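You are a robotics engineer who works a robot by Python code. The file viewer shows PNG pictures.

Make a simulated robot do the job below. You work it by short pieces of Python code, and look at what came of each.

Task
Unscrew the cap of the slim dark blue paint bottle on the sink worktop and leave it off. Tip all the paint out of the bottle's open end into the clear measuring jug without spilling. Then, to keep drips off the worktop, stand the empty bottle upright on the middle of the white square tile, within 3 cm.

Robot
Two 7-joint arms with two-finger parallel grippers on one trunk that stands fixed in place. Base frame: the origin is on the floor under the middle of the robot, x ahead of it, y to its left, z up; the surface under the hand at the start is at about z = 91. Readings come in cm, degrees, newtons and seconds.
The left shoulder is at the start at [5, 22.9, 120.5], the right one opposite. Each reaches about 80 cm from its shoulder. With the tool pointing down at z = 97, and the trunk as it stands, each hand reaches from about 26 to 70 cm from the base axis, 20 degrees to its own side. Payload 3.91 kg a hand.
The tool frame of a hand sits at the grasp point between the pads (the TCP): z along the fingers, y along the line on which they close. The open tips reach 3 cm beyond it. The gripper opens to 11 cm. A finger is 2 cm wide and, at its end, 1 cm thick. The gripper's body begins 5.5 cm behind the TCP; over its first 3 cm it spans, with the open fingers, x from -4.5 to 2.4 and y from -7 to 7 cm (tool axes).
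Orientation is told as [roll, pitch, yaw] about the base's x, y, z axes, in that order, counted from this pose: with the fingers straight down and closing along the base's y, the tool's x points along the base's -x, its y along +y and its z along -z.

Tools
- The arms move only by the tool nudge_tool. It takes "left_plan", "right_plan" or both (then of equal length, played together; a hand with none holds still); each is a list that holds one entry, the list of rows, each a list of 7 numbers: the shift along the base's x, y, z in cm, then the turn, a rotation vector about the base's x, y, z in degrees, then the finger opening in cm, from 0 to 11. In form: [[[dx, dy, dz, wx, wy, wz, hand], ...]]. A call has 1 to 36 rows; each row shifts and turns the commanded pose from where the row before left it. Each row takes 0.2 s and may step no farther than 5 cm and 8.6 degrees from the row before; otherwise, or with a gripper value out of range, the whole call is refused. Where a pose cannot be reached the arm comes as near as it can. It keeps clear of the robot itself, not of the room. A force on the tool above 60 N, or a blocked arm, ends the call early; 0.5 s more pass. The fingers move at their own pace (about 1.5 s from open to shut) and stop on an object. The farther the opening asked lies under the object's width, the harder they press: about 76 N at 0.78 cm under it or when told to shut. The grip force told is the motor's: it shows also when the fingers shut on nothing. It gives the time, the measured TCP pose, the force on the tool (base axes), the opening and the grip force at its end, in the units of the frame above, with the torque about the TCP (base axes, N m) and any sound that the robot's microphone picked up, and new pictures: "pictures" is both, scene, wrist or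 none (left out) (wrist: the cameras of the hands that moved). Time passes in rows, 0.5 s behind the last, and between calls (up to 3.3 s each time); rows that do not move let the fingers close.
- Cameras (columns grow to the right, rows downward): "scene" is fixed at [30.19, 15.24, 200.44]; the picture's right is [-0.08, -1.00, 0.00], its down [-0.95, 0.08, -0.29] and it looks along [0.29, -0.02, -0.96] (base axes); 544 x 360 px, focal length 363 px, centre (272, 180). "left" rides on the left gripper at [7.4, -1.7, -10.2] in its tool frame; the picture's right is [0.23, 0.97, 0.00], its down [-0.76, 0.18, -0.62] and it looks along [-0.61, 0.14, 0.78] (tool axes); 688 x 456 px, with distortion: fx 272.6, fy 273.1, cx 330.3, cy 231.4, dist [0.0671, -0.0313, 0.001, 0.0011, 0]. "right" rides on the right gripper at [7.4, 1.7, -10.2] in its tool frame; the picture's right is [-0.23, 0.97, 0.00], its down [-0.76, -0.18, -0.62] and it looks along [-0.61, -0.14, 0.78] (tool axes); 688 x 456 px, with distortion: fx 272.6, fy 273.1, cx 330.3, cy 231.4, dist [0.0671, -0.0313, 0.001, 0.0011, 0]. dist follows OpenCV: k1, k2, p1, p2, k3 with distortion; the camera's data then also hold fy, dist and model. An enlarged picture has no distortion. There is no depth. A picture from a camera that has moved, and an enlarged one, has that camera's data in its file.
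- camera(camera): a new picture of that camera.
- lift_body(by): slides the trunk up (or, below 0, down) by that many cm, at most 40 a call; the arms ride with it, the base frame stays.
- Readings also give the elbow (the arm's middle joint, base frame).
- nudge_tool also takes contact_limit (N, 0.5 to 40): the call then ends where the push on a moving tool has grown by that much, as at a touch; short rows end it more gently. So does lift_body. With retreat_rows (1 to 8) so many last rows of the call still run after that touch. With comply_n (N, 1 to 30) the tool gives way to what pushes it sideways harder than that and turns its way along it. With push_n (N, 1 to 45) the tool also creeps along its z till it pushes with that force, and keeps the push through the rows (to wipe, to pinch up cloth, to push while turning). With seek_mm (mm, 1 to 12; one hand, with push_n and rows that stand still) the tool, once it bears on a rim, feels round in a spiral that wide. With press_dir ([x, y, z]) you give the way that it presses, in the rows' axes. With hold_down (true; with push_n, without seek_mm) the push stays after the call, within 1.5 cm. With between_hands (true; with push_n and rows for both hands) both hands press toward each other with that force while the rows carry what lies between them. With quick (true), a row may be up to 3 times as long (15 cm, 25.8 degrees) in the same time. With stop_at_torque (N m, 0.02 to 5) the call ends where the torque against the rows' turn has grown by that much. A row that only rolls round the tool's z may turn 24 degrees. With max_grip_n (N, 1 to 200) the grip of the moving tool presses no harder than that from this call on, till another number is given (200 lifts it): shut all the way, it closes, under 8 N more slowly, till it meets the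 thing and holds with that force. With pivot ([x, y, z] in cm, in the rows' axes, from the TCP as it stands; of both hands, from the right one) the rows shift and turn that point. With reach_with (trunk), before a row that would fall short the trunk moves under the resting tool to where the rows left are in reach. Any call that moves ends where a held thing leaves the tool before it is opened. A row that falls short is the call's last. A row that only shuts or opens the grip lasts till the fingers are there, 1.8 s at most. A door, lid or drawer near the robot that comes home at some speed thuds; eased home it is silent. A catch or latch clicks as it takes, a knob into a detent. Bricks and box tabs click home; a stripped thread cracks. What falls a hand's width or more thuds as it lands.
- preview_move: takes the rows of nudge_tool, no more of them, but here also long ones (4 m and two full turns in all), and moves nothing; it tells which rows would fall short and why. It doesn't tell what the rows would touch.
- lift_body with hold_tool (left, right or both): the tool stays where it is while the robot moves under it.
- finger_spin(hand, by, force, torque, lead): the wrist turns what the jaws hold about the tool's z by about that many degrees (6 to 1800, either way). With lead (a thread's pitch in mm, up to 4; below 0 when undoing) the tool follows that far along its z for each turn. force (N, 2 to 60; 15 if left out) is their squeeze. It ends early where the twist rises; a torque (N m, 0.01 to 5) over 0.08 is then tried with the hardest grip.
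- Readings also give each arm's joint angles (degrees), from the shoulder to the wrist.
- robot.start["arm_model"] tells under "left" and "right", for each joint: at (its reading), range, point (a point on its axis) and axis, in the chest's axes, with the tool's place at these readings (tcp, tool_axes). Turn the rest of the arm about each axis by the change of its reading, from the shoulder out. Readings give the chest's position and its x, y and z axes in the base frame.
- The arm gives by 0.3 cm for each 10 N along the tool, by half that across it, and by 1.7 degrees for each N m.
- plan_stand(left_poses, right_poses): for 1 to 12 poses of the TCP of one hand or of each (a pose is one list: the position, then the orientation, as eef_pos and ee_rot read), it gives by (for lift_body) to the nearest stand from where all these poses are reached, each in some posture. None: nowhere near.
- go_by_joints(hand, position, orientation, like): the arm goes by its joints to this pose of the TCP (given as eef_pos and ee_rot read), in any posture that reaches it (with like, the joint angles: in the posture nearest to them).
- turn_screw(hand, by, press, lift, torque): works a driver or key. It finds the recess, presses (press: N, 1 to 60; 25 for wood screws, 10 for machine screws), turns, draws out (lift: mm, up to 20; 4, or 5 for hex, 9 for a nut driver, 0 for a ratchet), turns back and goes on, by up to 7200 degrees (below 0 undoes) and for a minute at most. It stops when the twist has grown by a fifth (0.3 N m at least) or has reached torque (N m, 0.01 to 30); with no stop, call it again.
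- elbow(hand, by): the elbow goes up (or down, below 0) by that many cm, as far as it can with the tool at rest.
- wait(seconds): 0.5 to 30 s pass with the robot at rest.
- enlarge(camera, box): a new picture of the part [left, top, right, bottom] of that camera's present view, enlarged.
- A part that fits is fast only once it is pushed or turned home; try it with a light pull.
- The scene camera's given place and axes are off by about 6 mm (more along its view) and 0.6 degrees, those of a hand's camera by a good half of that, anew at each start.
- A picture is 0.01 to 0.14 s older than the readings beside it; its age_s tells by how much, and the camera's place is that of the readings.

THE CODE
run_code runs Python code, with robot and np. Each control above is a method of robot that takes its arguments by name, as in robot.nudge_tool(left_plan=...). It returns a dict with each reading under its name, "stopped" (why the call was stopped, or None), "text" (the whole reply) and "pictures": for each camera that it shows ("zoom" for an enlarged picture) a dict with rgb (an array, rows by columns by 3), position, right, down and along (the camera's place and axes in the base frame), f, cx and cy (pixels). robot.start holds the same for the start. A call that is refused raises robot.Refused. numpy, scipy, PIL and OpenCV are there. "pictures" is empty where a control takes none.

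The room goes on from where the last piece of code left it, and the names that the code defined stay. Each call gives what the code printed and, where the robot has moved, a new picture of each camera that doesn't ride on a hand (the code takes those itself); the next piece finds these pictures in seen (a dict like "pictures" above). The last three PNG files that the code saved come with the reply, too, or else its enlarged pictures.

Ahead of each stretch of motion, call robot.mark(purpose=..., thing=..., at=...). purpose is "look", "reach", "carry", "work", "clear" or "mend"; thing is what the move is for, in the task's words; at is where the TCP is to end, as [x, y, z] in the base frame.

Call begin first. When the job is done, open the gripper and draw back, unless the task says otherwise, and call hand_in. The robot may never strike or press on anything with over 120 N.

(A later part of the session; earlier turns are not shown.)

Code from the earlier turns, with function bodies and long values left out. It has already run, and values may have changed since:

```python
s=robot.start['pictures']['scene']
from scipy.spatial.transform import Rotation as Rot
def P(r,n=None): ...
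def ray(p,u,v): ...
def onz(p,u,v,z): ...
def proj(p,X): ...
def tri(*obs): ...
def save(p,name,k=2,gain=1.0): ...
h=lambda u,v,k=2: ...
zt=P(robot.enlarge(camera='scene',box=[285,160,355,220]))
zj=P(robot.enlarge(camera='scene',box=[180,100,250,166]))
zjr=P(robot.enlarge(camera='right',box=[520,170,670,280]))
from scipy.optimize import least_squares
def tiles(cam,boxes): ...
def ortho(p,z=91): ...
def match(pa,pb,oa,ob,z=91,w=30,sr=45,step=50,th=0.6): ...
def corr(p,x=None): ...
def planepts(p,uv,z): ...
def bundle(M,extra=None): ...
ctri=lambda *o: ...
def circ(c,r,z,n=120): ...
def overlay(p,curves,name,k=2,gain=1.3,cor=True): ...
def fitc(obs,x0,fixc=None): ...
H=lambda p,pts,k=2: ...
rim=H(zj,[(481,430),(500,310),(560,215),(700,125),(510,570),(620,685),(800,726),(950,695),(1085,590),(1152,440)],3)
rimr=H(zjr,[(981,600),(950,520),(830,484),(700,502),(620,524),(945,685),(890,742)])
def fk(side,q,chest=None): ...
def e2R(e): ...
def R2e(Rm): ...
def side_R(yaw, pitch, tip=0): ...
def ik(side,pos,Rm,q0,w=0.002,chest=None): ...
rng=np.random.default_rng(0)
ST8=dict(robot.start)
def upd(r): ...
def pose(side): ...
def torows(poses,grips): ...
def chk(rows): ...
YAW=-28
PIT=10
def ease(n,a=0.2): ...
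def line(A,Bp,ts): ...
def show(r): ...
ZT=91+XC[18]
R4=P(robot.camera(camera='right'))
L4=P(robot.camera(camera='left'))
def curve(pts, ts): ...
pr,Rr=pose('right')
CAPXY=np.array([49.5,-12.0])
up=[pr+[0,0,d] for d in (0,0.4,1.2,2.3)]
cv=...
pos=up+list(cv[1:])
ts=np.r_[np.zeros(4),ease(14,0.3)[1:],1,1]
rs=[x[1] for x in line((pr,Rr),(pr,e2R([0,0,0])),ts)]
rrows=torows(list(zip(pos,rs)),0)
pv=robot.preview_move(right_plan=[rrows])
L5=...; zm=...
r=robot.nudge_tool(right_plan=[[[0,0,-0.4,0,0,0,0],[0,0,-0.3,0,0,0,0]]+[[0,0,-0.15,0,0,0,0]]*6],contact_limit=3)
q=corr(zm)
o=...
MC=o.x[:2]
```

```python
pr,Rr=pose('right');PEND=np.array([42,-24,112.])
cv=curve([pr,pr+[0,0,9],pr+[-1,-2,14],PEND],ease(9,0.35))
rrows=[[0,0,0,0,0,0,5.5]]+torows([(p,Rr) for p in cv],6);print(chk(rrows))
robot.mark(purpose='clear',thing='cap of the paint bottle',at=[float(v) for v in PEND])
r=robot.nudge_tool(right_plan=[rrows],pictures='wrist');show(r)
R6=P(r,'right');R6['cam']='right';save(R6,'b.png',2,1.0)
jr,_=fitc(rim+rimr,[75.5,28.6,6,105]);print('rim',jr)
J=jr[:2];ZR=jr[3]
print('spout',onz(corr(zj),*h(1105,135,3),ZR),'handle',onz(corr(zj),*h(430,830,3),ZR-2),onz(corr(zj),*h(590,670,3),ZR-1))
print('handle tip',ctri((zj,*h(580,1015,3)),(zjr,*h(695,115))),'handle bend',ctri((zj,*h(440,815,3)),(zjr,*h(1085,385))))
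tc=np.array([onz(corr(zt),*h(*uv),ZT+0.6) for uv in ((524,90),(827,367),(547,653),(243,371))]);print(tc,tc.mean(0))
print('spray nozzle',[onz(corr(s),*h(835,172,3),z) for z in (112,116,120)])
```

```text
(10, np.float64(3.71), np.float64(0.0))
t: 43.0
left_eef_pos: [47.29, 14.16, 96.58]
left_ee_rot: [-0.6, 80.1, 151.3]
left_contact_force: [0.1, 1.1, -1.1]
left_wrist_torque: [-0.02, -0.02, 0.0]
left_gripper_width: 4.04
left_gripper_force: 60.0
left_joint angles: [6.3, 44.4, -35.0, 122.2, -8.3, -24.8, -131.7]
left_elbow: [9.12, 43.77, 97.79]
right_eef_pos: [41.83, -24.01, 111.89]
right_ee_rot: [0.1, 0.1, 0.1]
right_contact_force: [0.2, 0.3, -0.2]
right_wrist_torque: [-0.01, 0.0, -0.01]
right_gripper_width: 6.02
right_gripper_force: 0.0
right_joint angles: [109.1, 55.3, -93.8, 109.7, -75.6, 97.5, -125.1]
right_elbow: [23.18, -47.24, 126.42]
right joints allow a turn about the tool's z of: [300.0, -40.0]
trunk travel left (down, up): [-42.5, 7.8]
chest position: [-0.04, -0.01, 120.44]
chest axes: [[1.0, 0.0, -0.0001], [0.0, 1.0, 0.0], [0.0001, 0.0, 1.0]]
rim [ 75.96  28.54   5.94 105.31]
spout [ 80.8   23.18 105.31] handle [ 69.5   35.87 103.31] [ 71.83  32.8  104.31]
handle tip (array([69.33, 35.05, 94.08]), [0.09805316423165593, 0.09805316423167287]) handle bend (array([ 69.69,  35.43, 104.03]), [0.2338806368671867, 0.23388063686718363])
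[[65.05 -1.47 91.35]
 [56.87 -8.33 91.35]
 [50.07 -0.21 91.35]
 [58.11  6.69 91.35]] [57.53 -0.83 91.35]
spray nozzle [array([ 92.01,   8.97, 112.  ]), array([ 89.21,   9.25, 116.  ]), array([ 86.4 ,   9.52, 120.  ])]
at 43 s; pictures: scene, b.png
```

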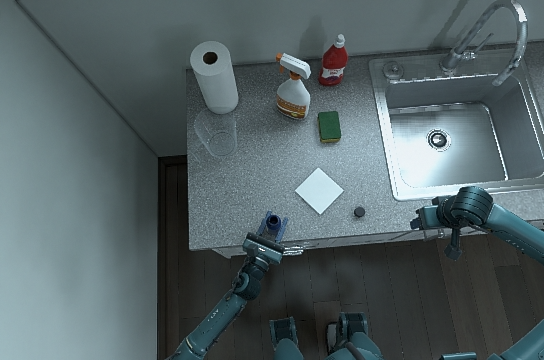

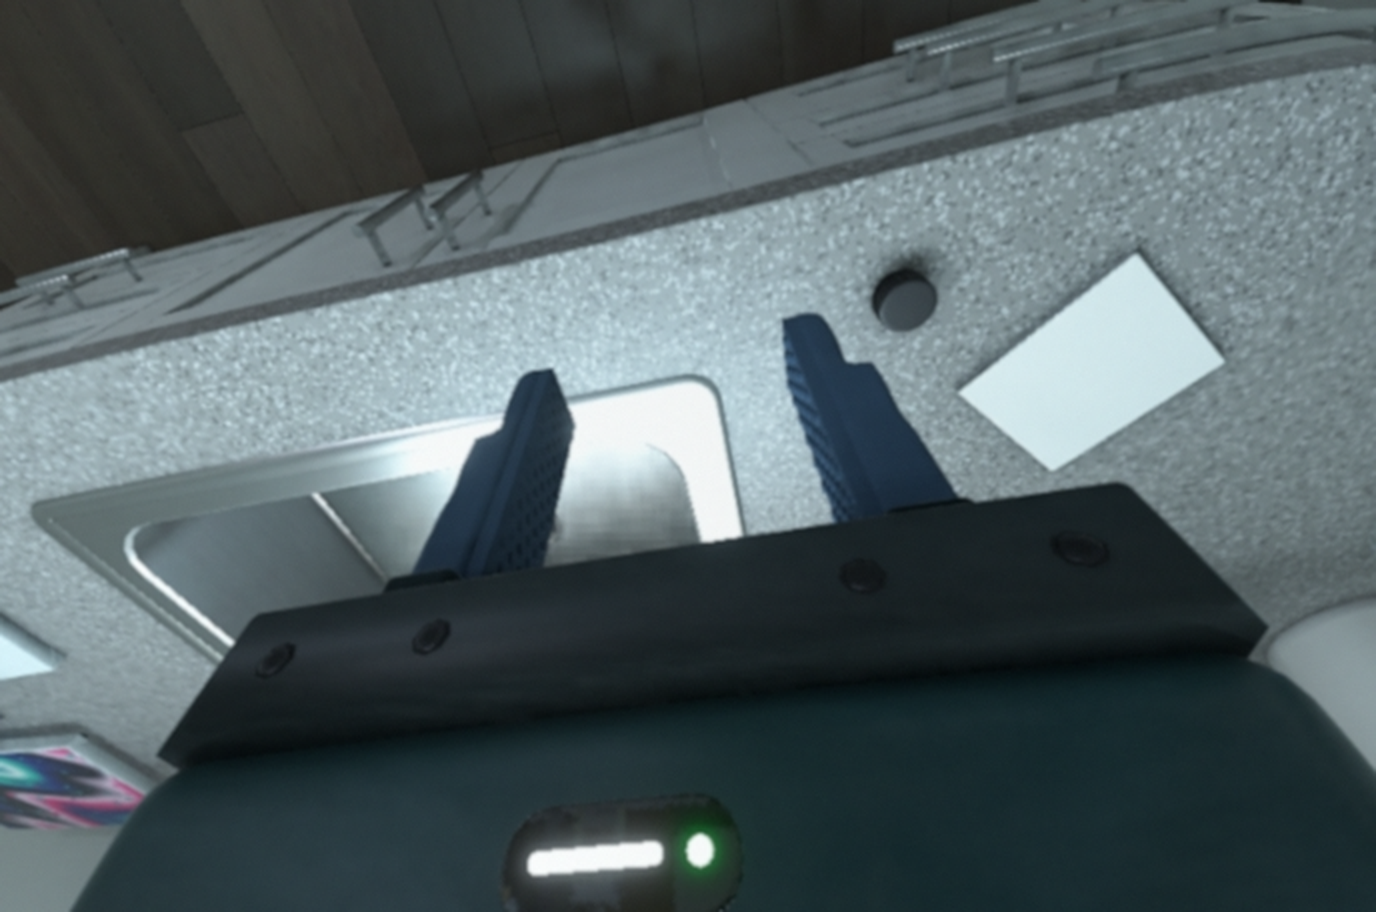

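```python
pl,Rl=pose('left')
MT=Rl.T@(np.r_[47.15,14.22,104.68]-pl)      # mouth centre in the tool frame
BT=Rl.T@(np.r_[47.13,14.2,ZT]-pl)           # base centre
print(MT,BT)
def box(x,y,z,st=0.7):
    g=np.meshgrid(*[np.linspace(a,b,max(2,int((b-a)/st)+1)) for a,b in (x,y,z)]);return np.stack([a.ravel() for a in g],1)
def cyl(a,b,r,n=10):
    a=np.array(a,float);b=np.array(b,float);d=(b-a)/np.linalg.norm(b-a);u=np.cross(d,[0.1,1,0.2]);u/=np.linalg.norm(u);v=np.cross(d,u)
    return np.array([a+(b-a)*t+r*(np.cos(f)*u+np.sin(f)*v) for t in np.linspace(0,1,n) for f in np.linspace(0,6.28,20)])
AX=(MT-BT)/np.linalg.norm(MT-BT)
camc=np.array([7.4,-1.7,-10.2])-1.2*np.array([-0.61,0.14,0.78])
sph=rng.normal(size=(300,3));sph=camc+3.3*sph/np.linalg.norm(sph,axis=1)[:,None]
PARTS={'fing':np.vstack([box((-1,1),(2,3.7),(-5.5,3)),box((-1,1),(-3.7,-2),(-5.5,3))]),'body':box((-4.5,2.4),(-7,7),(-11,-5.5)),'wrist':cyl((0,0,-11),(0,0,-23),5),'cam':sph,
 'bottle':np.vstack([cyl(BT,BT+10.8*AX,2.1,16),cyl(BT+10.8*AX,MT,1.5,5)])}
def dcyl(X,c,r,top):
    a=np.linalg.norm(X[:,:2]-c,axis=1)-r;b=X[:,2]-top
    return np.where((a>0)&(b>0),np.hypot(a,b),np.maximum(a,b))
def clear(p,Rm):
    out={}
    for n,Pn in PARTS.items():
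        X=p+Pn@Rm.T
        d=[dcyl(X,J,6.05,ZR),dcyl(X,np.array([79.6,24.5]),2.0,ZR),dcyl(X,np.array([91.8,28]),5.8,116),dcyl(X,np.array([86.5,4.5]),6.5,120)]+[dcyl(X,np.array(c),1.2,ZR) for c in ((71.5,33.3),(70.4,34.5),(69.3,35.6))]
        out[n]=round(float(np.min(d)),1)
    return out
def pourpose(psi,tip,lat,back,hh):
    Rm=side_R(psi,PIT,-tip);hd=np.array([np.cos(np.radians(psi)),np.sin(np.radians(psi)),0]);td=np.array([-hd[1],hd[0],0])
    t=np.radians(tip);lip=np.r_[J,ZR+hh]+lat*td-back*hd
    mouth=lip-1.15*(np.cos(t)*td-np.sin(t)*np.array([0,0,1]))
    return mouth-Rm@MT,Rm
from scipy.interpolate import PchipInterpolator as PI
KT=[40,55,70,85,100,120,150]
LAT=PI(KT,[-3.6,-3.0,-2.6,-2.3,-2.0,-1.6,-0.9]);HH=PI(KT,[9.5,8.3,5.8,3.8,3.0,3.0,3.5])
for psi in (-10,5,15):
    print('psi',psi);q=np.array(ST8['left_joint angles'])
    for tip in (40,48,55,62,70,78,85,100,120,135,150):
        p,Rm=pourpose(psi,tip,float(LAT(tip)),1.0,float(HH(tip)));q,e=ik('left',p,Rm,q)
        print(tip,p,clear(p,Rm),q.round(0),round(e,2))
```

```text
[ 7.95 -0.   -1.54] [-5.77  0.05  0.84]
psi -10
40 [ 73.43  19.15 109.34] {'fing': 1.7, 'body': 1.2, 'wrist': 6.9, 'cam': 8.1, 'bottle': 3.4} [  51.   24.  -33.   74.   29.  -27. -127.] 0.0
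48 [ 73.37  18.8  109.73] {'fing': 2.3, 'body': 1.3, 'wrist': 6.9, 'cam': 7.4, 'bottle': 3.9} [  50.   23.  -31.   74.   31.  -27. -123.] 0.0
55 [ 73.32  18.55 109.9 ] {'fing': 2.5, 'body': 1.1, 'wrist': 6.9, 'cam': 6.5, 'bottle': 4.2} [  49.   21.  -28.   74.   33.  -27. -120.] 0.0
62 [ 73.29  18.36 109.74] {'fing': 2.5, 'body': 1.2, 'wrist': 6.7, 'cam': 5.4, 'bottle': 4.0} [  48.   20.  -26.   74.   35.  -26. -118.] 0.0
70 [ 73.27  18.25 109.42] {'fing': 2.6, 'body': 1.7, 'wrist': 6.4, 'cam': 4.0, 'bottle': 3.4} [  46.   19.  -24.   73.   38.  -25. -115.] 0.0
78 [ 73.27  18.26 109.34] {'fing': 2.9, 'body': 2.3, 'wrist': 6.2, 'cam': 2.9, 'bottle': 2.8} [  46.   17.  -22.   73.   40.  -24. -112.] 0.0
85 [ 73.29  18.38 109.55] {'fing': 3.2, 'body': 2.7, 'wrist': 6.1, 'cam': 2.2, 'bottle': 2.5} [  45.   16.  -20.   72.   43.  -23. -110.] 0.0
100 [ 73.41  19.06 110.85] {'fing': 3.8, 'body': 3.4, 'wrist': 6.0, 'cam': 1.5, 'bottle': 2.6} [  44.   14.  -15.   72.   47.  -23. -103.] 0.0
120 [ 73.71  20.77 113.35] {'fing': 5.2, 'body': 4.1, 'wrist': 6.2, 'cam': 1.3, 'bottle': 2.7} [ 45.  10.  -7.  72.  51. -25. -93.] 0.0
135 [ 74.04  22.61 115.  ] {'fing': 6.5, 'body': 5.0, 'wrist': 6.5, 'cam': 1.3, 'bottle': 2.9} [ 46.   8.  -1.  71.  52. -27. -84.] 0.0
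150 [ 74.42  24.8  116.4 ] {'fing': 8.0, 'body': 6.3, 'wrist': 6.9, 'cam': 1.4, 'bottle': 3.3} [ 48.   6.   5.  70.  52. -29. -75.] 0.0
psi 5
40 [ 75.94  18.82 109.34] {'fing': 1.7, 'body': 1.2, 'wrist': 6.9, 'cam': 8.1, 'bottle': 3.4} [  50.    9.  -22.   67.   -5.  -34. -112.] 0.0
48 [ 75.97  18.46 109.73] {'fing': 2.2, 'body': 1.3, 'wrist': 6.9, 'cam': 7.4, 'bottle': 3.9} [  50.    7.  -19.   67.   -4.  -32. -109.] 0.0
55 [ 76.    18.21 109.9 ] {'fing': 2.4, 'body': 1.1, 'wrist': 6.9, 'cam': 6.5, 'bottle': 4.2} [  49.    6.  -16.   67.   -3.  -31. -106.] 0.0
62 [ 76.01  18.02 109.74] {'fing': 2.5, 'body': 1.2, 'wrist': 6.7, 'cam': 5.4, 'bottle': 4.0} [  48.    4.  -14.   67.   -2.  -29. -103.] 0.0
70 [ 76.02  17.9  109.42] {'fing': 2.6, 'body': 1.7, 'wrist': 6.4, 'cam': 4.0, 'bottle': 3.4} [ 47.   2. -11.  67.  -1. -27. -99.] 0.0
78 [ 76.02  17.91 109.34] {'fing': 2.9, 'body': 2.3, 'wrist': 6.2, 'cam': 2.9, 'bottle': 2.8} [ 46.   1.  -8.  66.   0. -24. -96.] 0.0
85 [ 76.01  18.04 109.55] {'fing': 3.2, 'body': 2.7, 'wrist': 6.1, 'cam': 2.2, 'bottle': 2.5} [ 46.  -1.  -5.  66.   2. -23. -94.] 0.0
100 [ 75.95  18.73 110.85] {'fing': 3.8, 'body': 3.4, 'wrist': 6.0, 'cam': 1.5, 'bottle': 2.6} [ 46.  -3.  -0.  67.   7. -22. -88.] 0.0
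120 [ 75.8   20.46 113.35] {'fing': 5.2, 'body': 4.1, 'wrist': 6.2, 'cam': 1.3, 'bottle': 2.7} [ 47.  -6.   7.  68.  13. -21. -81.] 0.0
135 [ 75.64  22.31 115.  ] {'fing': 6.5, 'body': 5.0, 'wrist': 6.5, 'cam': 1.3, 'bottle': 2.9} [ 48.  -8.  13.  69.  17. -22. -75.] 0.0
150 [ 75.44  24.53 116.4 ] {'fing': 7.7, 'body': 6.3, 'wrist': 6.9, 'cam': 1.4, 'bottle': 3.3} [ 50. -10.  19.  70.  20. -23. -69.] 0.0
psi 15
40 [ 77.63  18.96 109.34] {'fing': 1.1, 'body': 1.2, 'wrist': 6.9, 'cam': 8.1, 'bottle': 3.4} [ 54.   3. -20.  59. -26. -37. -98.] 0.0
48 [ 77.72  18.62 109.73] {'fing': 1.7, 'body': 1.3, 'wrist': 6.9, 'cam': 7.4, 'bottle': 3.9} [ 53.   1. -17.  59. -26. -35. -92.] 0.0
55 [ 77.79  18.37 109.9 ] {'fing': 2.1, 'body': 1.1, 'wrist': 6.9, 'cam': 6.5, 'bottle': 4.1} [ 53.   0. -15.  59. -27. -33. -88.] 0.0
62 [ 77.84  18.19 109.74] {'fing': 2.0, 'body': 1.2, 'wrist': 6.7, 'cam': 5.4, 'bottle': 3.7} [ 52.  -2. -12.  58. -28. -30. -83.] 0.0
70 [ 77.87  18.07 109.42] {'fing': 2.2, 'body': 1.7, 'wrist': 6.4, 'cam': 4.0, 'bottle': 3.4} [ 51.  -4.  -8.  58. -30. -27. -78.] 0.0
78 [ 77.87  18.08 109.34] {'fing': 2.6, 'body': 2.3, 'wrist': 6.2, 'cam': 2.9, 'bottle': 2.8} [ 51.  -5.  -4.  58. -31. -24. -73.] 0.0
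85 [ 77.84  18.21 109.55] {'fing': 2.9, 'body': 2.7, 'wrist': 6.1, 'cam': 2.2, 'bottle': 2.5} [ 50.  -7.  -1.  58. -31. -21. -69.] 0.0
100 [ 77.66  18.87 110.85] {'fing': 3.6, 'body': 3.4, 'wrist': 6.0, 'cam': 1.5, 'bottle': 2.6} [ 50. -10.   6.  59. -29. -18. -63.] 0.0
120 [ 77.21  20.55 113.35] {'fing': 5.2, 'body': 4.1, 'wrist': 6.2, 'cam': 1.3, 'bottle': 2.7} [ 51. -12.  12.  62. -23. -16. -56.] 0.0
135 [ 76.72  22.35 115.  ] {'fing': 6.5, 'body': 5.0, 'wrist': 6.5, 'cam': 1.3, 'bottle': 2.9} [ 51. -14.  17.  64. -18. -15. -51.] 0.0
150 [ 76.15  24.5  116.4 ] {'fing': 7.1, 'body': 6.3, 'wrist': 6.9, 'cam': 1.4, 'bottle': 3.3} [ 52. -15.  22.  67. -13. -15. -45.] 0.0
at 43 s; pictures: none, as the robot has not moved
```

```python
PSI=-10
HH=PI(KT,[10.3,9.2,6.6,4.7,3.9,3.9,4.3])
PP=lambda tip:pourpose(PSI,tip,float(LAT(tip)),0.8,float(HH(tip)))
pe,Re=PP(40)
N=22;ts=ease(N,0.3)
cv=curve([pl,pl+[0,0,9],np.r_[56,14.5,112],pe+[-6,-3.0,1.5],pe],ts)
sm=lambda x:(lambda y:y*y*(3-2*y))(np.clip(x,0,1))
Rs=[side_R(YAW+(PSI-YAW)*sm((i/N-0.15)/0.7),PIT,-40*sm((i/N-0.45)/0.55)) for i in range(N+1)]
dR=Rot.from_matrix(Rl@Rs[0].T).as_rotvec()
Rs=[Rot.from_rotvec(dR*(1-sm(i/N*2))).as_matrix()@Rs[i] for i in range(N+1)]
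lp=list(zip(cv,Rs));lrows=torows(lp,0);print(chk(lrows))
print([min(clear(*x).values()) for x in lp])
tips=40+110*ease(26,0.2)
prow=torows([PP(t) for t in tips],0)
pv=robot.preview_move(left_plan=[lrows+torows([PP(t) for t in np.linspace(40,150,15)],0)]);print(pv['text'])
if 'every row is in reach' in pv['text'] and min(min(clear(*x).values()) for x in lp)>1.5:
    robot.mark(purpose='carry',thing='slim dark blue paint bottle',at=[float(v) for v in pe])
    r=robot.nudge_tool(left_plan=[lrows],pictures='wrist');show(r)
    L7=P(r,'left');L7['cam']='left'
    pl7,Rl7=pose('left');print(pe,pl7+Rl7@MT)
    overlay(L7,[circ(J,5.94,ZR,240),circ(J,4.0,ZT+0.1)],'a.png',2,1.4)
    z7=tiles('scene',[(175,85,285,175)])[0];overlay(z7,[circ(J,5.94,ZR)],'b.png',2,1.6)
```

```text
(22, np.float64(2.0), np.float64(5.05))
[21.2, 21.2, 21.2, 21.0, 20.7, 20.2, 19.3, 18.1, 16.9, 15.5, 14.1, 12.6, 11.2, 9.7, 8.3, 7.0, 5.8, 4.7, 3.8, 3.2, 2.4, 1.7, 1.5]
every row is in reach
at 43 s; pictures: scene
```

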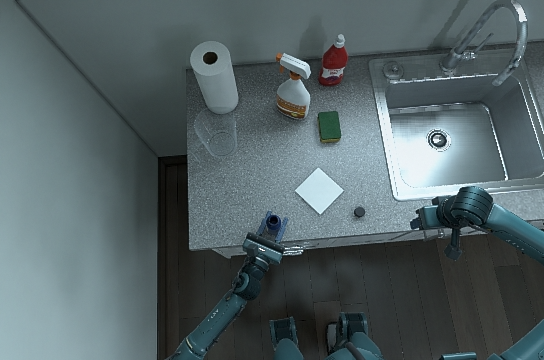

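```python
HH=PI(KT,[11.0,9.8,7.0,4.8,3.9,3.9,4.3])
print([min(clear(*PP(t)).values()) for t in range(40,151,5)])
pe,Re=PP(40)
cv=curve([pl,pl+[0,0,9],np.r_[56,14.5,112],pe+[-6,-3.0,1.5],pe],ts)
lp=list(zip(cv,Rs));lrows=torows(lp,0);print(chk(lrows))
pv=robot.preview_move(left_plan=[lrows+torows([PP(t) for t in np.linspace(40,150,15)],0)]);print(pv['text'])
if 'every row is in reach' in pv['text'] and min(min(clear(*x).values()) for x in lp)>1.5:
    robot.mark(purpose='carry',thing='slim dark blue paint bottle',at=[float(v) for v in pe])
    r=robot.nudge_tool(left_plan=[lrows],pictures='wrist');show(r)
    L7=P(r,'left');L7['cam']='left'
    pl7,Rl7=pose('left');print(pe,pl7+Rl7@MT)
    overlay(L7,[circ(J,5.94,ZR,240),circ(J,4.0,ZT+0.1)],'a.png',2,1.4)
    z7=tiles('scene',[(175,85,285,175)])[0];overlay(z7,[circ(J,5.94,ZR)],'b.png',2,1.6)
```

```text
[1.9, 2.1, 2.1, 2.1, 1.8, 1.4, 1.6, 1.9, 2.3, 2.6, 2.3, 1.9, 1.8, 1.7, 1.6, 1.6, 1.5, 1.5, 1.5, 1.5, 1.5, 1.5, 1.5]
(22, np.float64(2.01), np.float64(5.05))
every row is in reach
t: 47.6
left_eef_pos: [73.57, 19.13, 110.91]
left_ee_rot: [78.0, 49.1, -115.6]
left_contact_force: [0.1, -0.2, -1.7]
left_wrist_torque: [0.01, -0.03, 0.03]
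left_gripper_width: 4.04
left_gripper_force: 59.6
left_joint angles: [52.4, 23.8, -32.9, 74.1, 29.6, -29.6, -127.0]
left_elbow: [28.45, 34.15, 103.94]
right_eef_pos: [41.87, -23.96, 111.87]
right_ee_rot: [0.0, 0.2, 0.0]
right_contact_force: [0.0, 0.0, -0.4]
right_wrist_torque: [0.02, 0.03, -0.03]
right_gripper_width: 6.02
right_gripper_force: 0.1
right_joint angles: [109.2, 55.1, -93.8, 109.5, -75.5, 97.7, -125.0]
right_elbow: [23.4, -47.25, 126.78]
left joints allow a turn about the tool's z of: [190.0, -170.0]
trunk travel left (down, up): [-42.5, 7.8]
chest position: [0.03, 0.02, 120.36]
chest axes: [[1.0, 0.0, -0.0002], [0.0, 1.0, -0.0001], [0.0002, 0.0001, 1.0]]
[ 73.62  19.12 110.84] [ 74.36  24.26 117.13]
at 48 s; pictures: scene, a.png, b.png
```

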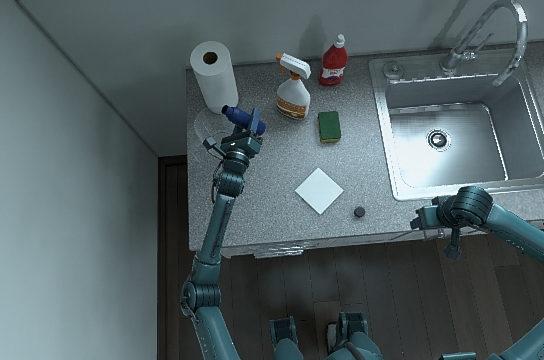

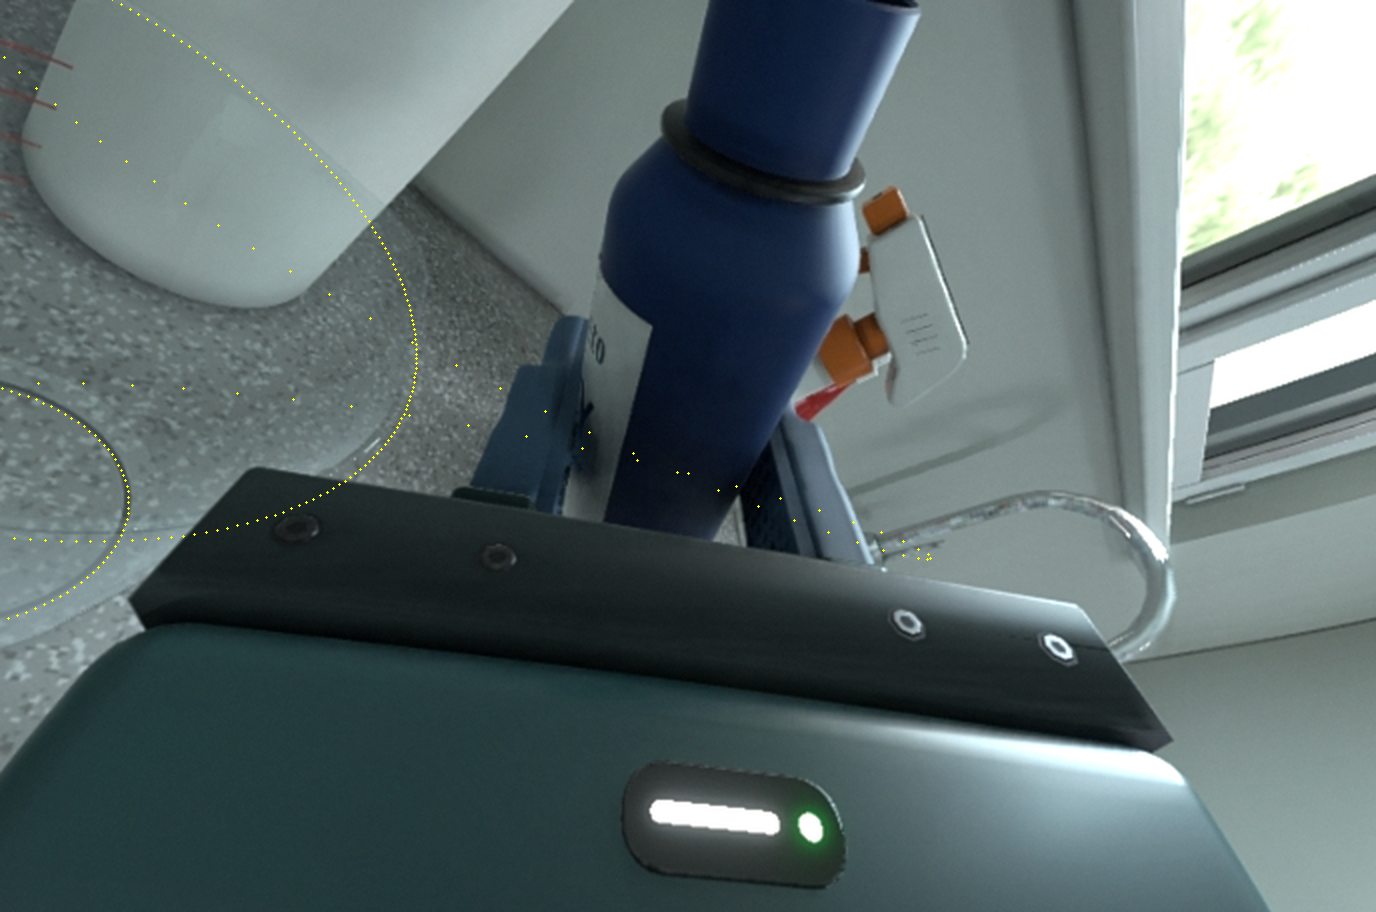

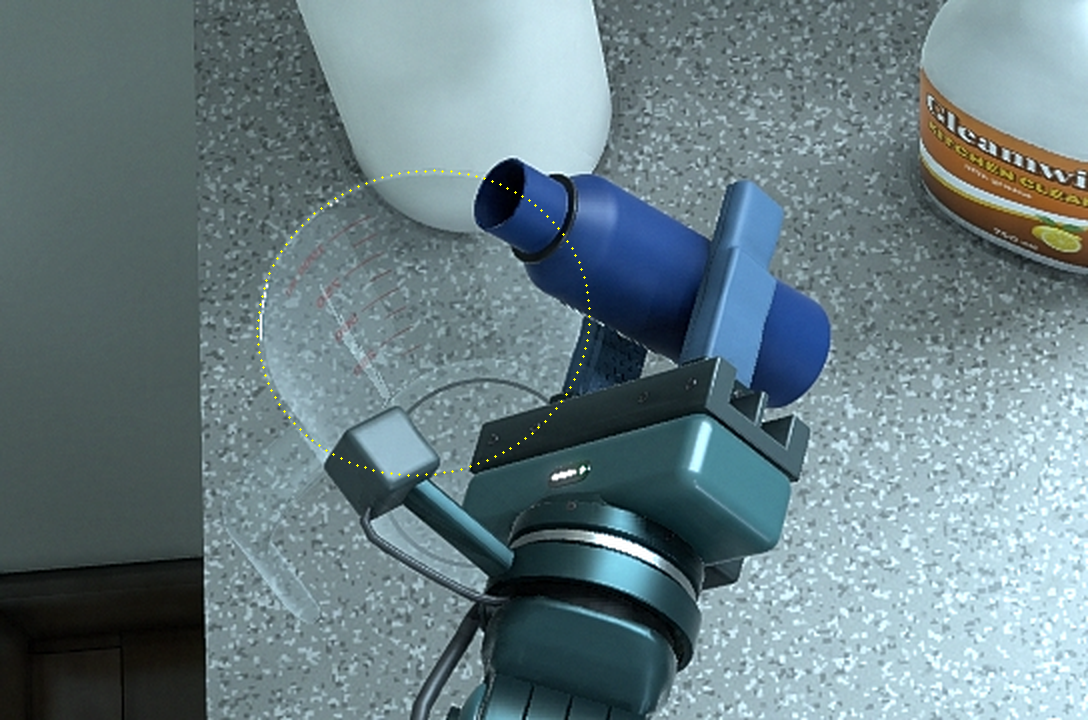

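```python
tips=np.r_[40,42,46,51,56,61,65,69,72,75,np.arange(77,101,2.0),100]
lrows=torows([PP(t) for t in tips],0);print(chk(lrows))
robot.mark(purpose='work',thing='paint into the clear measuring jug',at=[float(v) for v in PP(150)[0]])
r=robot.nudge_tool(left_plan=[lrows],pictures='wrist');show(r)
L8=P(r,'left');L8['cam']='left'
p_,R_=pose('left');print(PP(100)[0],p_+R_@MT)
save(L8,'a.png',2,1.4)
z8=tiles('scene',[(175,85,285,175)])[0];save(z8,'b.png',2,1.6)
```

```text
(22, np.float64(0.31), np.float64(5.0))
t: 53.2
left_eef_pos: [73.48, 19.06, 111.86]
left_ee_rot: [91.4, -9.9, -110.1]
left_contact_force: [0.1, -0.3, -0.4]
left_wrist_torque: [0.02, 0.02, -0.01]
left_gripper_width: 3.96
left_gripper_force: 58.1
left_joint angles: [45.1, 12.4, -12.8, 72.5, 45.4, -25.7, -103.4]
left_elbow: [27.97, 29.0, 100.4]
right_eef_pos: [41.86, -23.96, 111.88]
right_ee_rot: [0.0, 0.2, 0.0]
right_contact_force: [-0.8, -0.5, 0.6]
right_wrist_torque: [-0.04, -0.01, 0.02]
right_gripper_width: 6.02
right_gripper_force: 0.1
right_joint angles: [109.0, 55.2, -93.9, 109.6, -75.6, 97.5, -125.0]
right_elbow: [23.4, -47.25, 126.78]
left joints allow a turn about the tool's z of: [260.0, -140.0]
trunk travel left (down, up): [-42.5, 7.8]
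chest position: [-0.02, 0.04, 120.48]
chest axes: [[1.0, 0.0, -0.0001], [0.0, 1.0, 0.0001], [0.0001, -0.0001, 1.0]]
[ 73.61  19.03 111.75] [ 74.72  26.94 110.45]
at 54 s; pictures: scene, a.png, b.png
```

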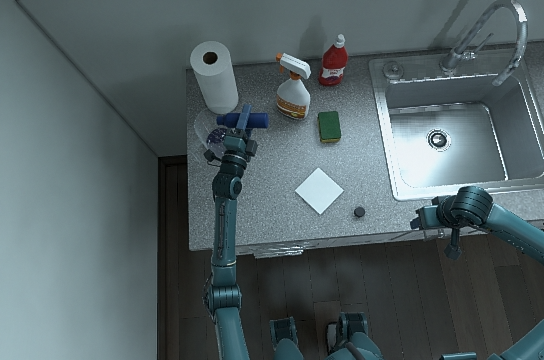

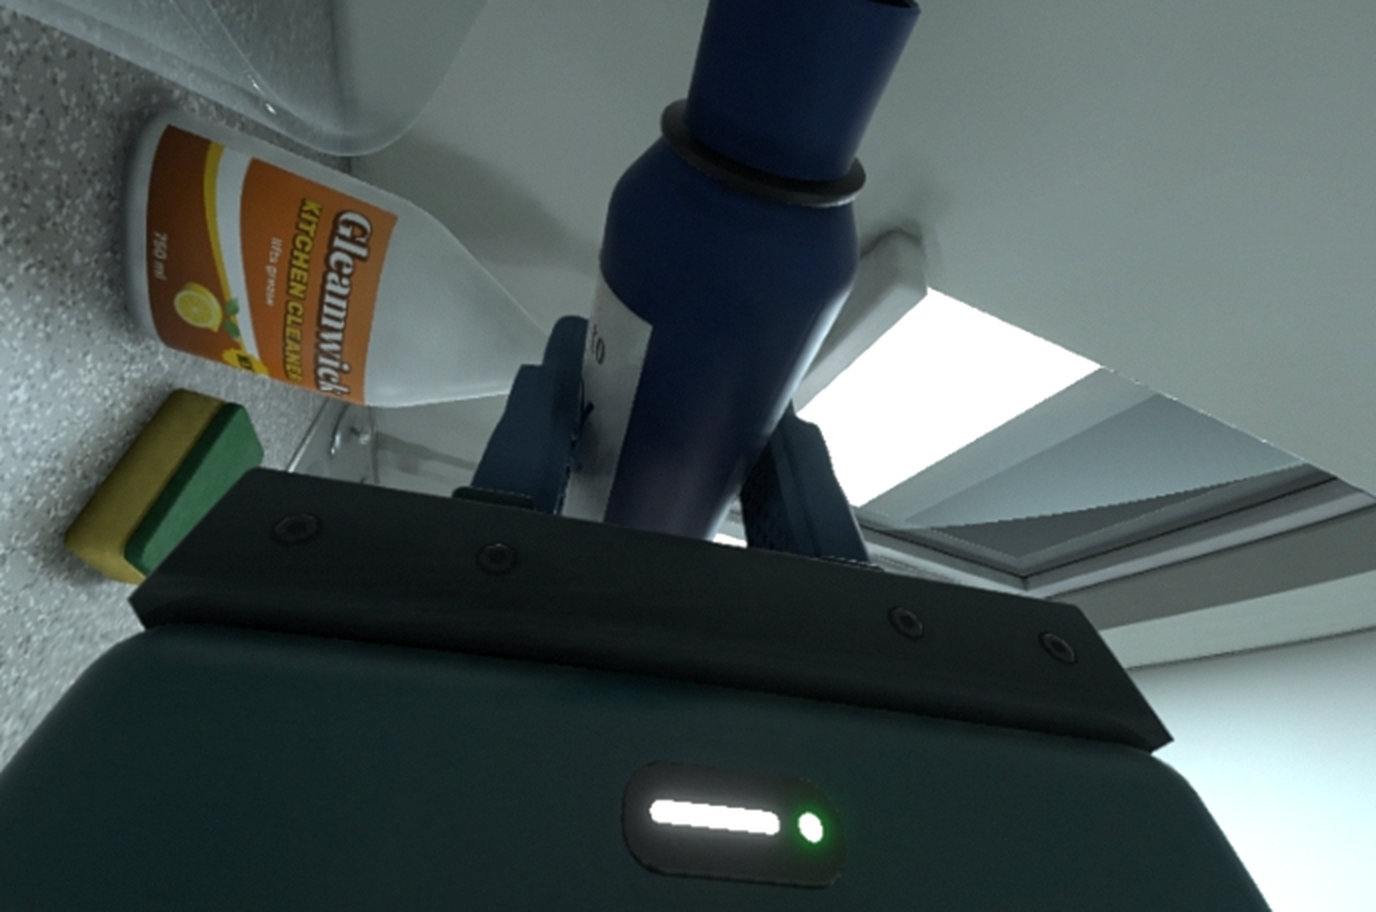

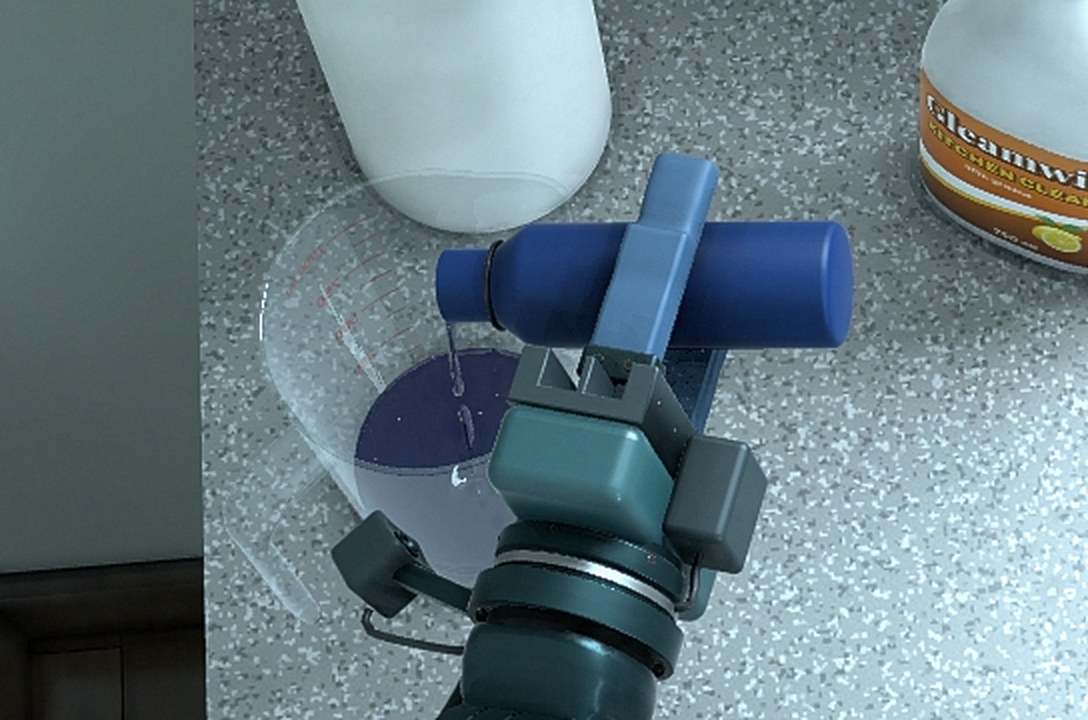

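```python
tips=100+50*ease(15,0.25)
lrows=torows([PP(t) for t in tips],0)+[[0,0,0,0,0,0,0]]*10;print(chk(lrows))
r=robot.nudge_tool(left_plan=[lrows],pictures='wrist');show(r)
L9=P(r,'left');L9['cam']='left'
p_,R_=pose('left');print(PP(150)[0],p_+R_@MT)
save(L9,'a.png',2,1.4)
z9=tiles('scene',[(180,100,270,165)])[0];save(z9,'b.png',2,1.6)
```

```text
(25, np.float64(0.7), np.float64(4.06))
t: 62.6
left_eef_pos: [74.56, 24.62, 117.2]
left_ee_rot: [106.7, -58.6, -119.6]
left_contact_force: [0.0, 0.0, -0.4]
left_mean force: [0.12, 0.05, -0.26]
left_wrist_torque: [0.02, -0.02, 0.01]
left_gripper_width: 3.97
left_gripper_force: 55.6
left_joint angles: [48.8, 4.3, 6.8, 70.0, 50.5, -30.4, -75.4]
left_elbow: [29.6, 25.23, 101.69]
right_eef_pos: [41.86, -23.96, 111.88]
right_ee_rot: [0.0, 0.2, 0.0]
right_contact_force: [0.8, -0.8, 0.6]
right_mean force: [0.11, -0.1, 0.15]
right_wrist_torque: [-0.03, 0.0, -0.05]
right_gripper_width: 6.02
right_gripper_force: 0.0
right_joint angles: [109.0, 55.2, -93.9, 109.6, -75.6, 97.5, -125.0]
right_elbow: [23.16, -47.01, 126.75]
left joints allow a turn about the tool's z of: [310.0, -280.0]
trunk travel left (down, up): [-42.5, 7.8]
chest position: [-0.03, 0.04, 120.49]
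chest axes: [[1.0, 0.0, 0.0], [0.0, 1.0, 0.0], [0.0, 0.0, 1.0]]
[ 74.62  24.76 117.2 ] [ 75.14  28.62 110.18]
at 64 s; pictures: scene, a.png, b.png
```

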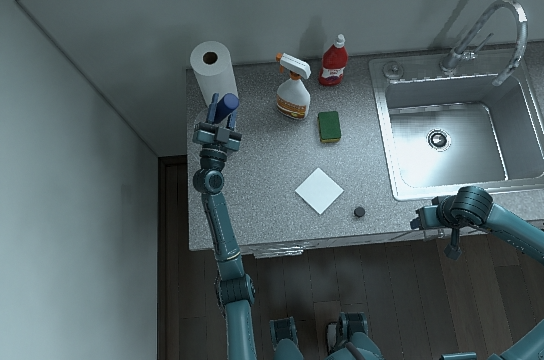

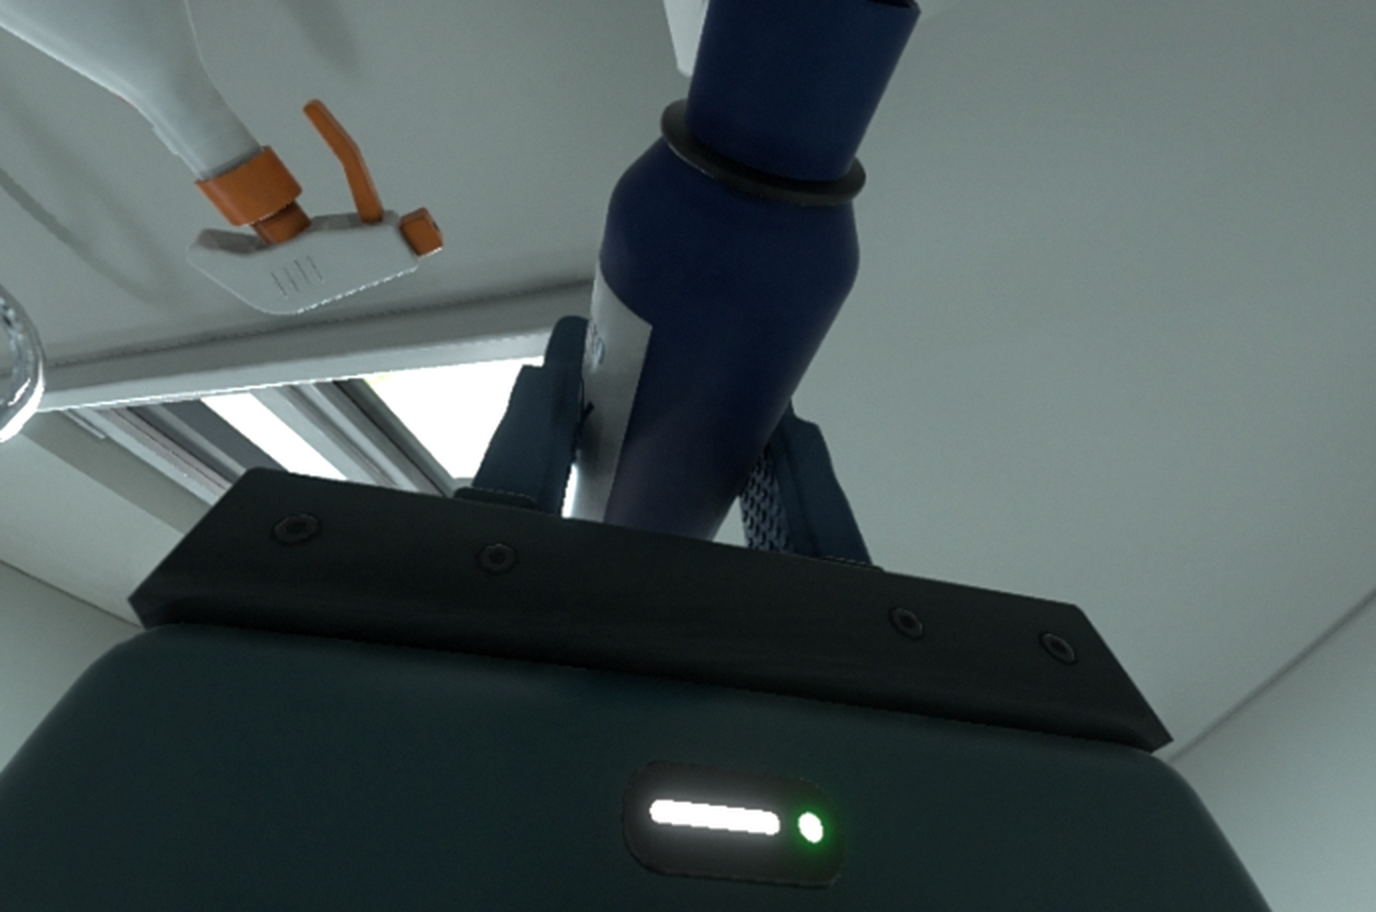

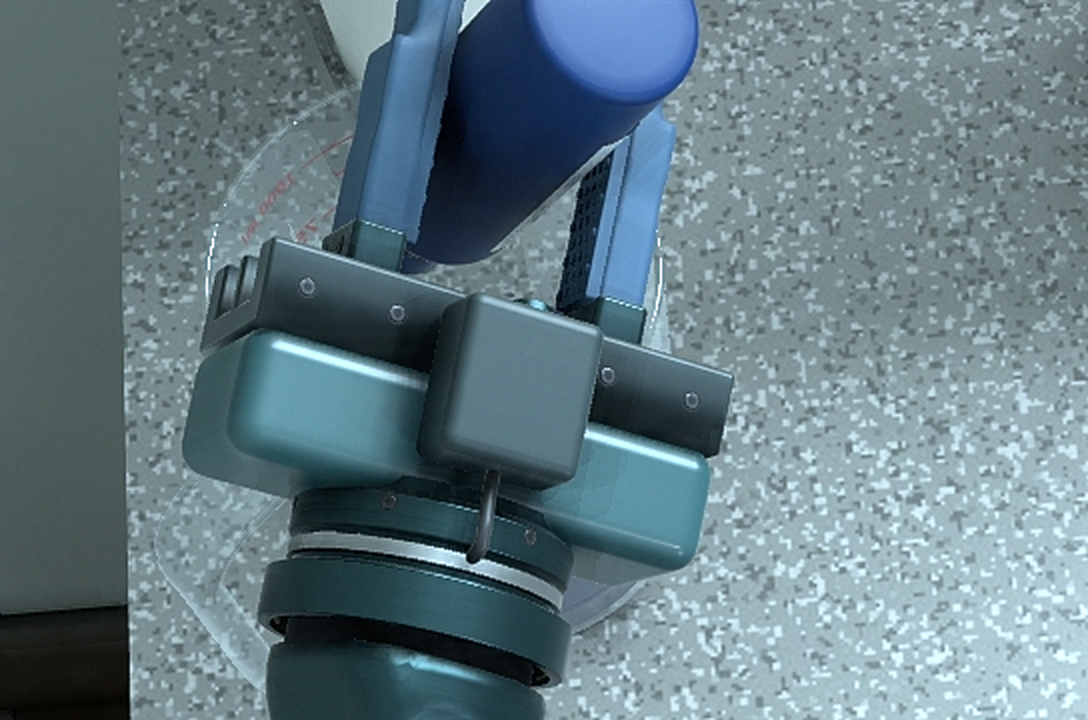

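```python
r=robot.wait(seconds=4);upd(r);print(r['left_mean force'],r['left_wrist_torque'])
tips=150-45*ease(9,0.3)
lrows=torows([PP(t) for t in tips],0);print(chk(lrows))
robot.mark(purpose='work',thing='paint into the clear measuring jug',at=[float(v) for v in PP(105)[0]])
r=robot.nudge_tool(left_plan=[lrows]);show(r)
z10=tiles('scene',[(180,100,270,165)])[0];save(z10,'b.png',2,1.6)
```

```text
[-0.08, -0.08, -0.16] [-0.01, -0.01, 0.0]
(9, np.float64(1.09), np.float64(6.35))
t: 71.8
left_eef_pos: [73.56, 19.4, 112.43]
left_ee_rot: [92.6, -14.7, -110.4]
left_contact_force: [-0.2, -0.1, -0.3]
left_wrist_torque: [0.0, 0.02, -0.02]
left_gripper_width: 3.97
left_gripper_force: 55.7
left_joint angles: [45.2, 11.4, -10.6, 72.4, 47.0, -26.1, -101.9]
left_elbow: [28.07, 28.75, 100.55]
right_eef_pos: [41.86, -23.97, 111.89]
right_ee_rot: [0.0, 0.2, 0.0]
right_contact_force: [-0.5, -0.1, 0.3]
right_wrist_torque: [-0.01, -0.01, 0.03]
right_gripper_width: 6.02
right_gripper_force: 0.1
right_joint angles: [109.0, 55.2, -93.8, 109.6, -75.6, 97.5, -125.0]
right_elbow: [23.14, -47.03, 126.57]
left joints allow a turn about the tool's z of: [270.0, -140.0]
trunk travel left (down, up): [-42.5, 7.8]
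chest position: [-0.03, 0.03, 120.47]
chest axes: [[1.0, 0.0, 0.0], [0.0, 1.0, 0.0001], [0.0, -0.0001, 1.0]]
at 72 s; pictures: scene, b.png
```

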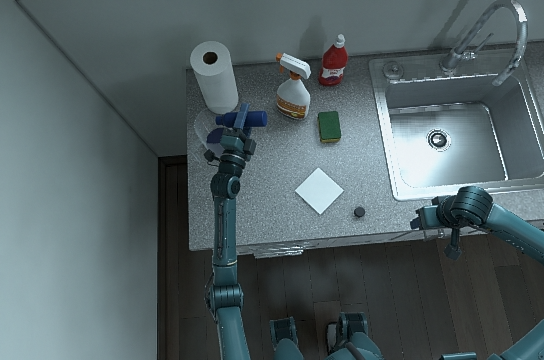

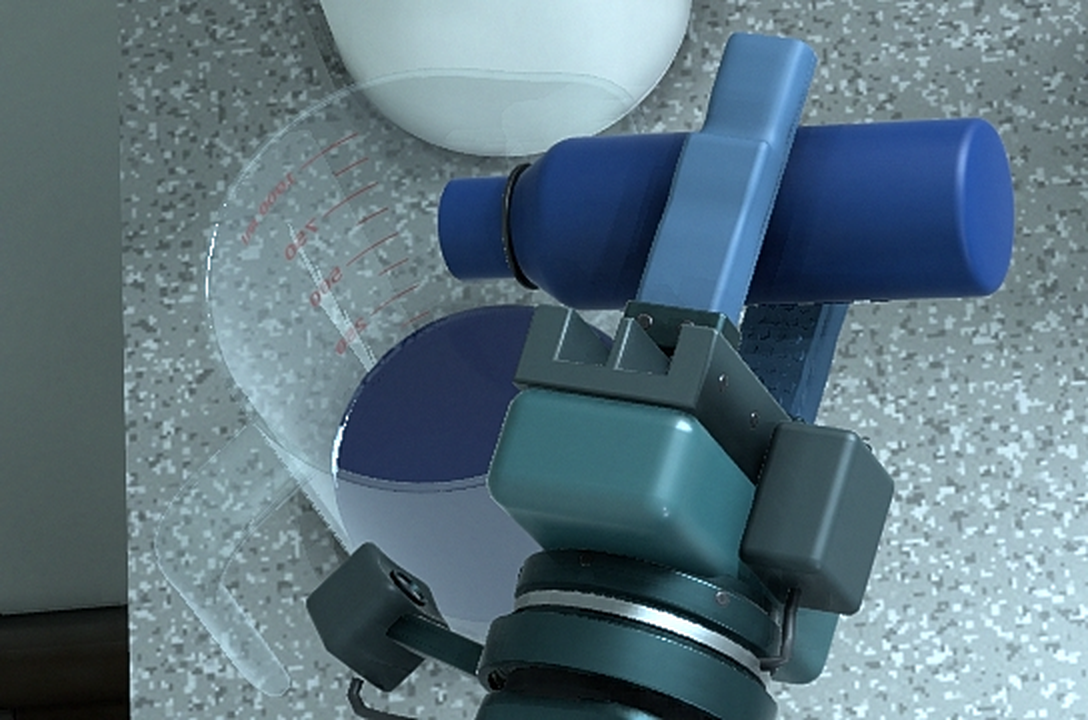

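```python
T=tc.mean(0)[:2]
RT_=side_R(YAW,PIT);RT_=Rl
PT=np.r_[T,ZT+0.6]-RT_@BT;print(PT)
seg1=[PP(t) for t in (105,102,96,89,82,75,68,61,54)]
p54,R54=seg1[-1]
N=19
tt=(np.arange(N)+.5)/N;v=np.sin(np.minimum(1,np.minimum((tt+0.02)/0.3,(1-tt)/0.35))*np.pi/2);ts=np.r_[0,np.cumsum(v)/v.sum()]
cv=curve([p54,p54+[-3,-5,1],np.r_[PT[0]+1.5,PT[1]+2,111],PT+[0,0,7],PT+[0,0,1.3]],ts)
k=np.arange(N+1)
tipk=54*(1-np.sin(np.clip(k/12,0,1)*np.pi/2))
Rs=[side_R(PSI+(YAW-PSI)*sm(i/15),PIT,-tipk[i]) for i in k]
Rs=[Rot.from_rotvec(dR*sm(i/15)).as_matrix()@Rs[i] for i in k]
lp=seg1+list(zip(cv,Rs))[1:]
lrows=torows(lp,0);print(chk(lrows));cl=[min(clear(*x).values()) for x in lp];print(cl)
pv=robot.preview_move(left_plan=[lrows]);print(pv['text'])
if 'every row is in reach' in pv['text'] and min(cl)>1.2:
    robot.mark(purpose='carry',thing='empty paint bottle onto the white square tile',at=[float(v) for v in PT])
    r=robot.nudge_tool(left_plan=[lrows],pictures='wrist');show(r)
    L11=P(r,'left');L11['cam']='left';save(L11,'a.png',2,1.3)
    p_,R_=pose('left');print('base',p_+R_@BT,'axis',R_@AX)
    z11=tiles('scene',[(280,155,360,215)])[0];save(z11,'b.png',2,1.4)
    R11=tiles('right',[(440,80,660,260)])[0];overlay(R11,[circ(T,2.1,ZT+0.6),circ((p_+R_@BT),2.1,(p_+R_@BT)[2]+0.25),tc],'c.png',2,1.2)
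```

```text
[57.69 -0.87 97.18]
(27, np.float64(2.13), np.float64(7.05))
[1.7, 1.7, 1.9, 2.3, 2.4, 1.9, 1.4, 1.7, 2.1, 2.7, 3.6, 4.8, 6.2, 7.8, 9.4, 10.8, 11.5, 12.2, 13.1, 14.2, 15.2, 16.3, 17.1, 17.7, 18.0, 18.1, 18.1, 18.1]
every row is in reach
t: 79.5
left_eef_pos: [57.69, -0.92, 98.55]
left_ee_rot: [-0.7, 80.2, 151.4]
left_contact_force: [0.0, -0.7, -1.3]
left_wrist_torque: [0.03, 0.02, 0.01]
left_gripper_width: 3.97
left_gripper_force: 55.8
left_joint angles: [32.8, 17.3, -50.9, 97.0, -10.5, -34.4, -134.0]
left_elbow: [22.33, 30.55, 95.69]
right_eef_pos: [41.85, -23.96, 111.88]
right_ee_rot: [0.0, 0.2, 0.0]
right_contact_force: [0.9, 0.4, 1.5]
right_wrist_torque: [-0.02, -0.01, 0.01]
right_gripper_width: 6.02
right_gripper_force: 0.1
right_joint angles: [109.0, 55.2, -93.8, 109.6, -75.7, 97.5, -125.0]
right_elbow: [23.35, -47.27, 126.78]
left joints allow a turn about the tool's z of: [140.0, -90.0]
trunk travel left (down, up): [-42.5, 7.8]
chest position: [-0.03, 0.04, 120.5]
chest axes: [[1.0, 0.0, 0.0], [0.0, 1.0, 0.0], [0.0, 0.0, 1.0]]
base [57.54 -0.88 92.72] axis [-0.  0.  1.]
at 80 s; pictures: scene, a.png, b.png, c.png
```

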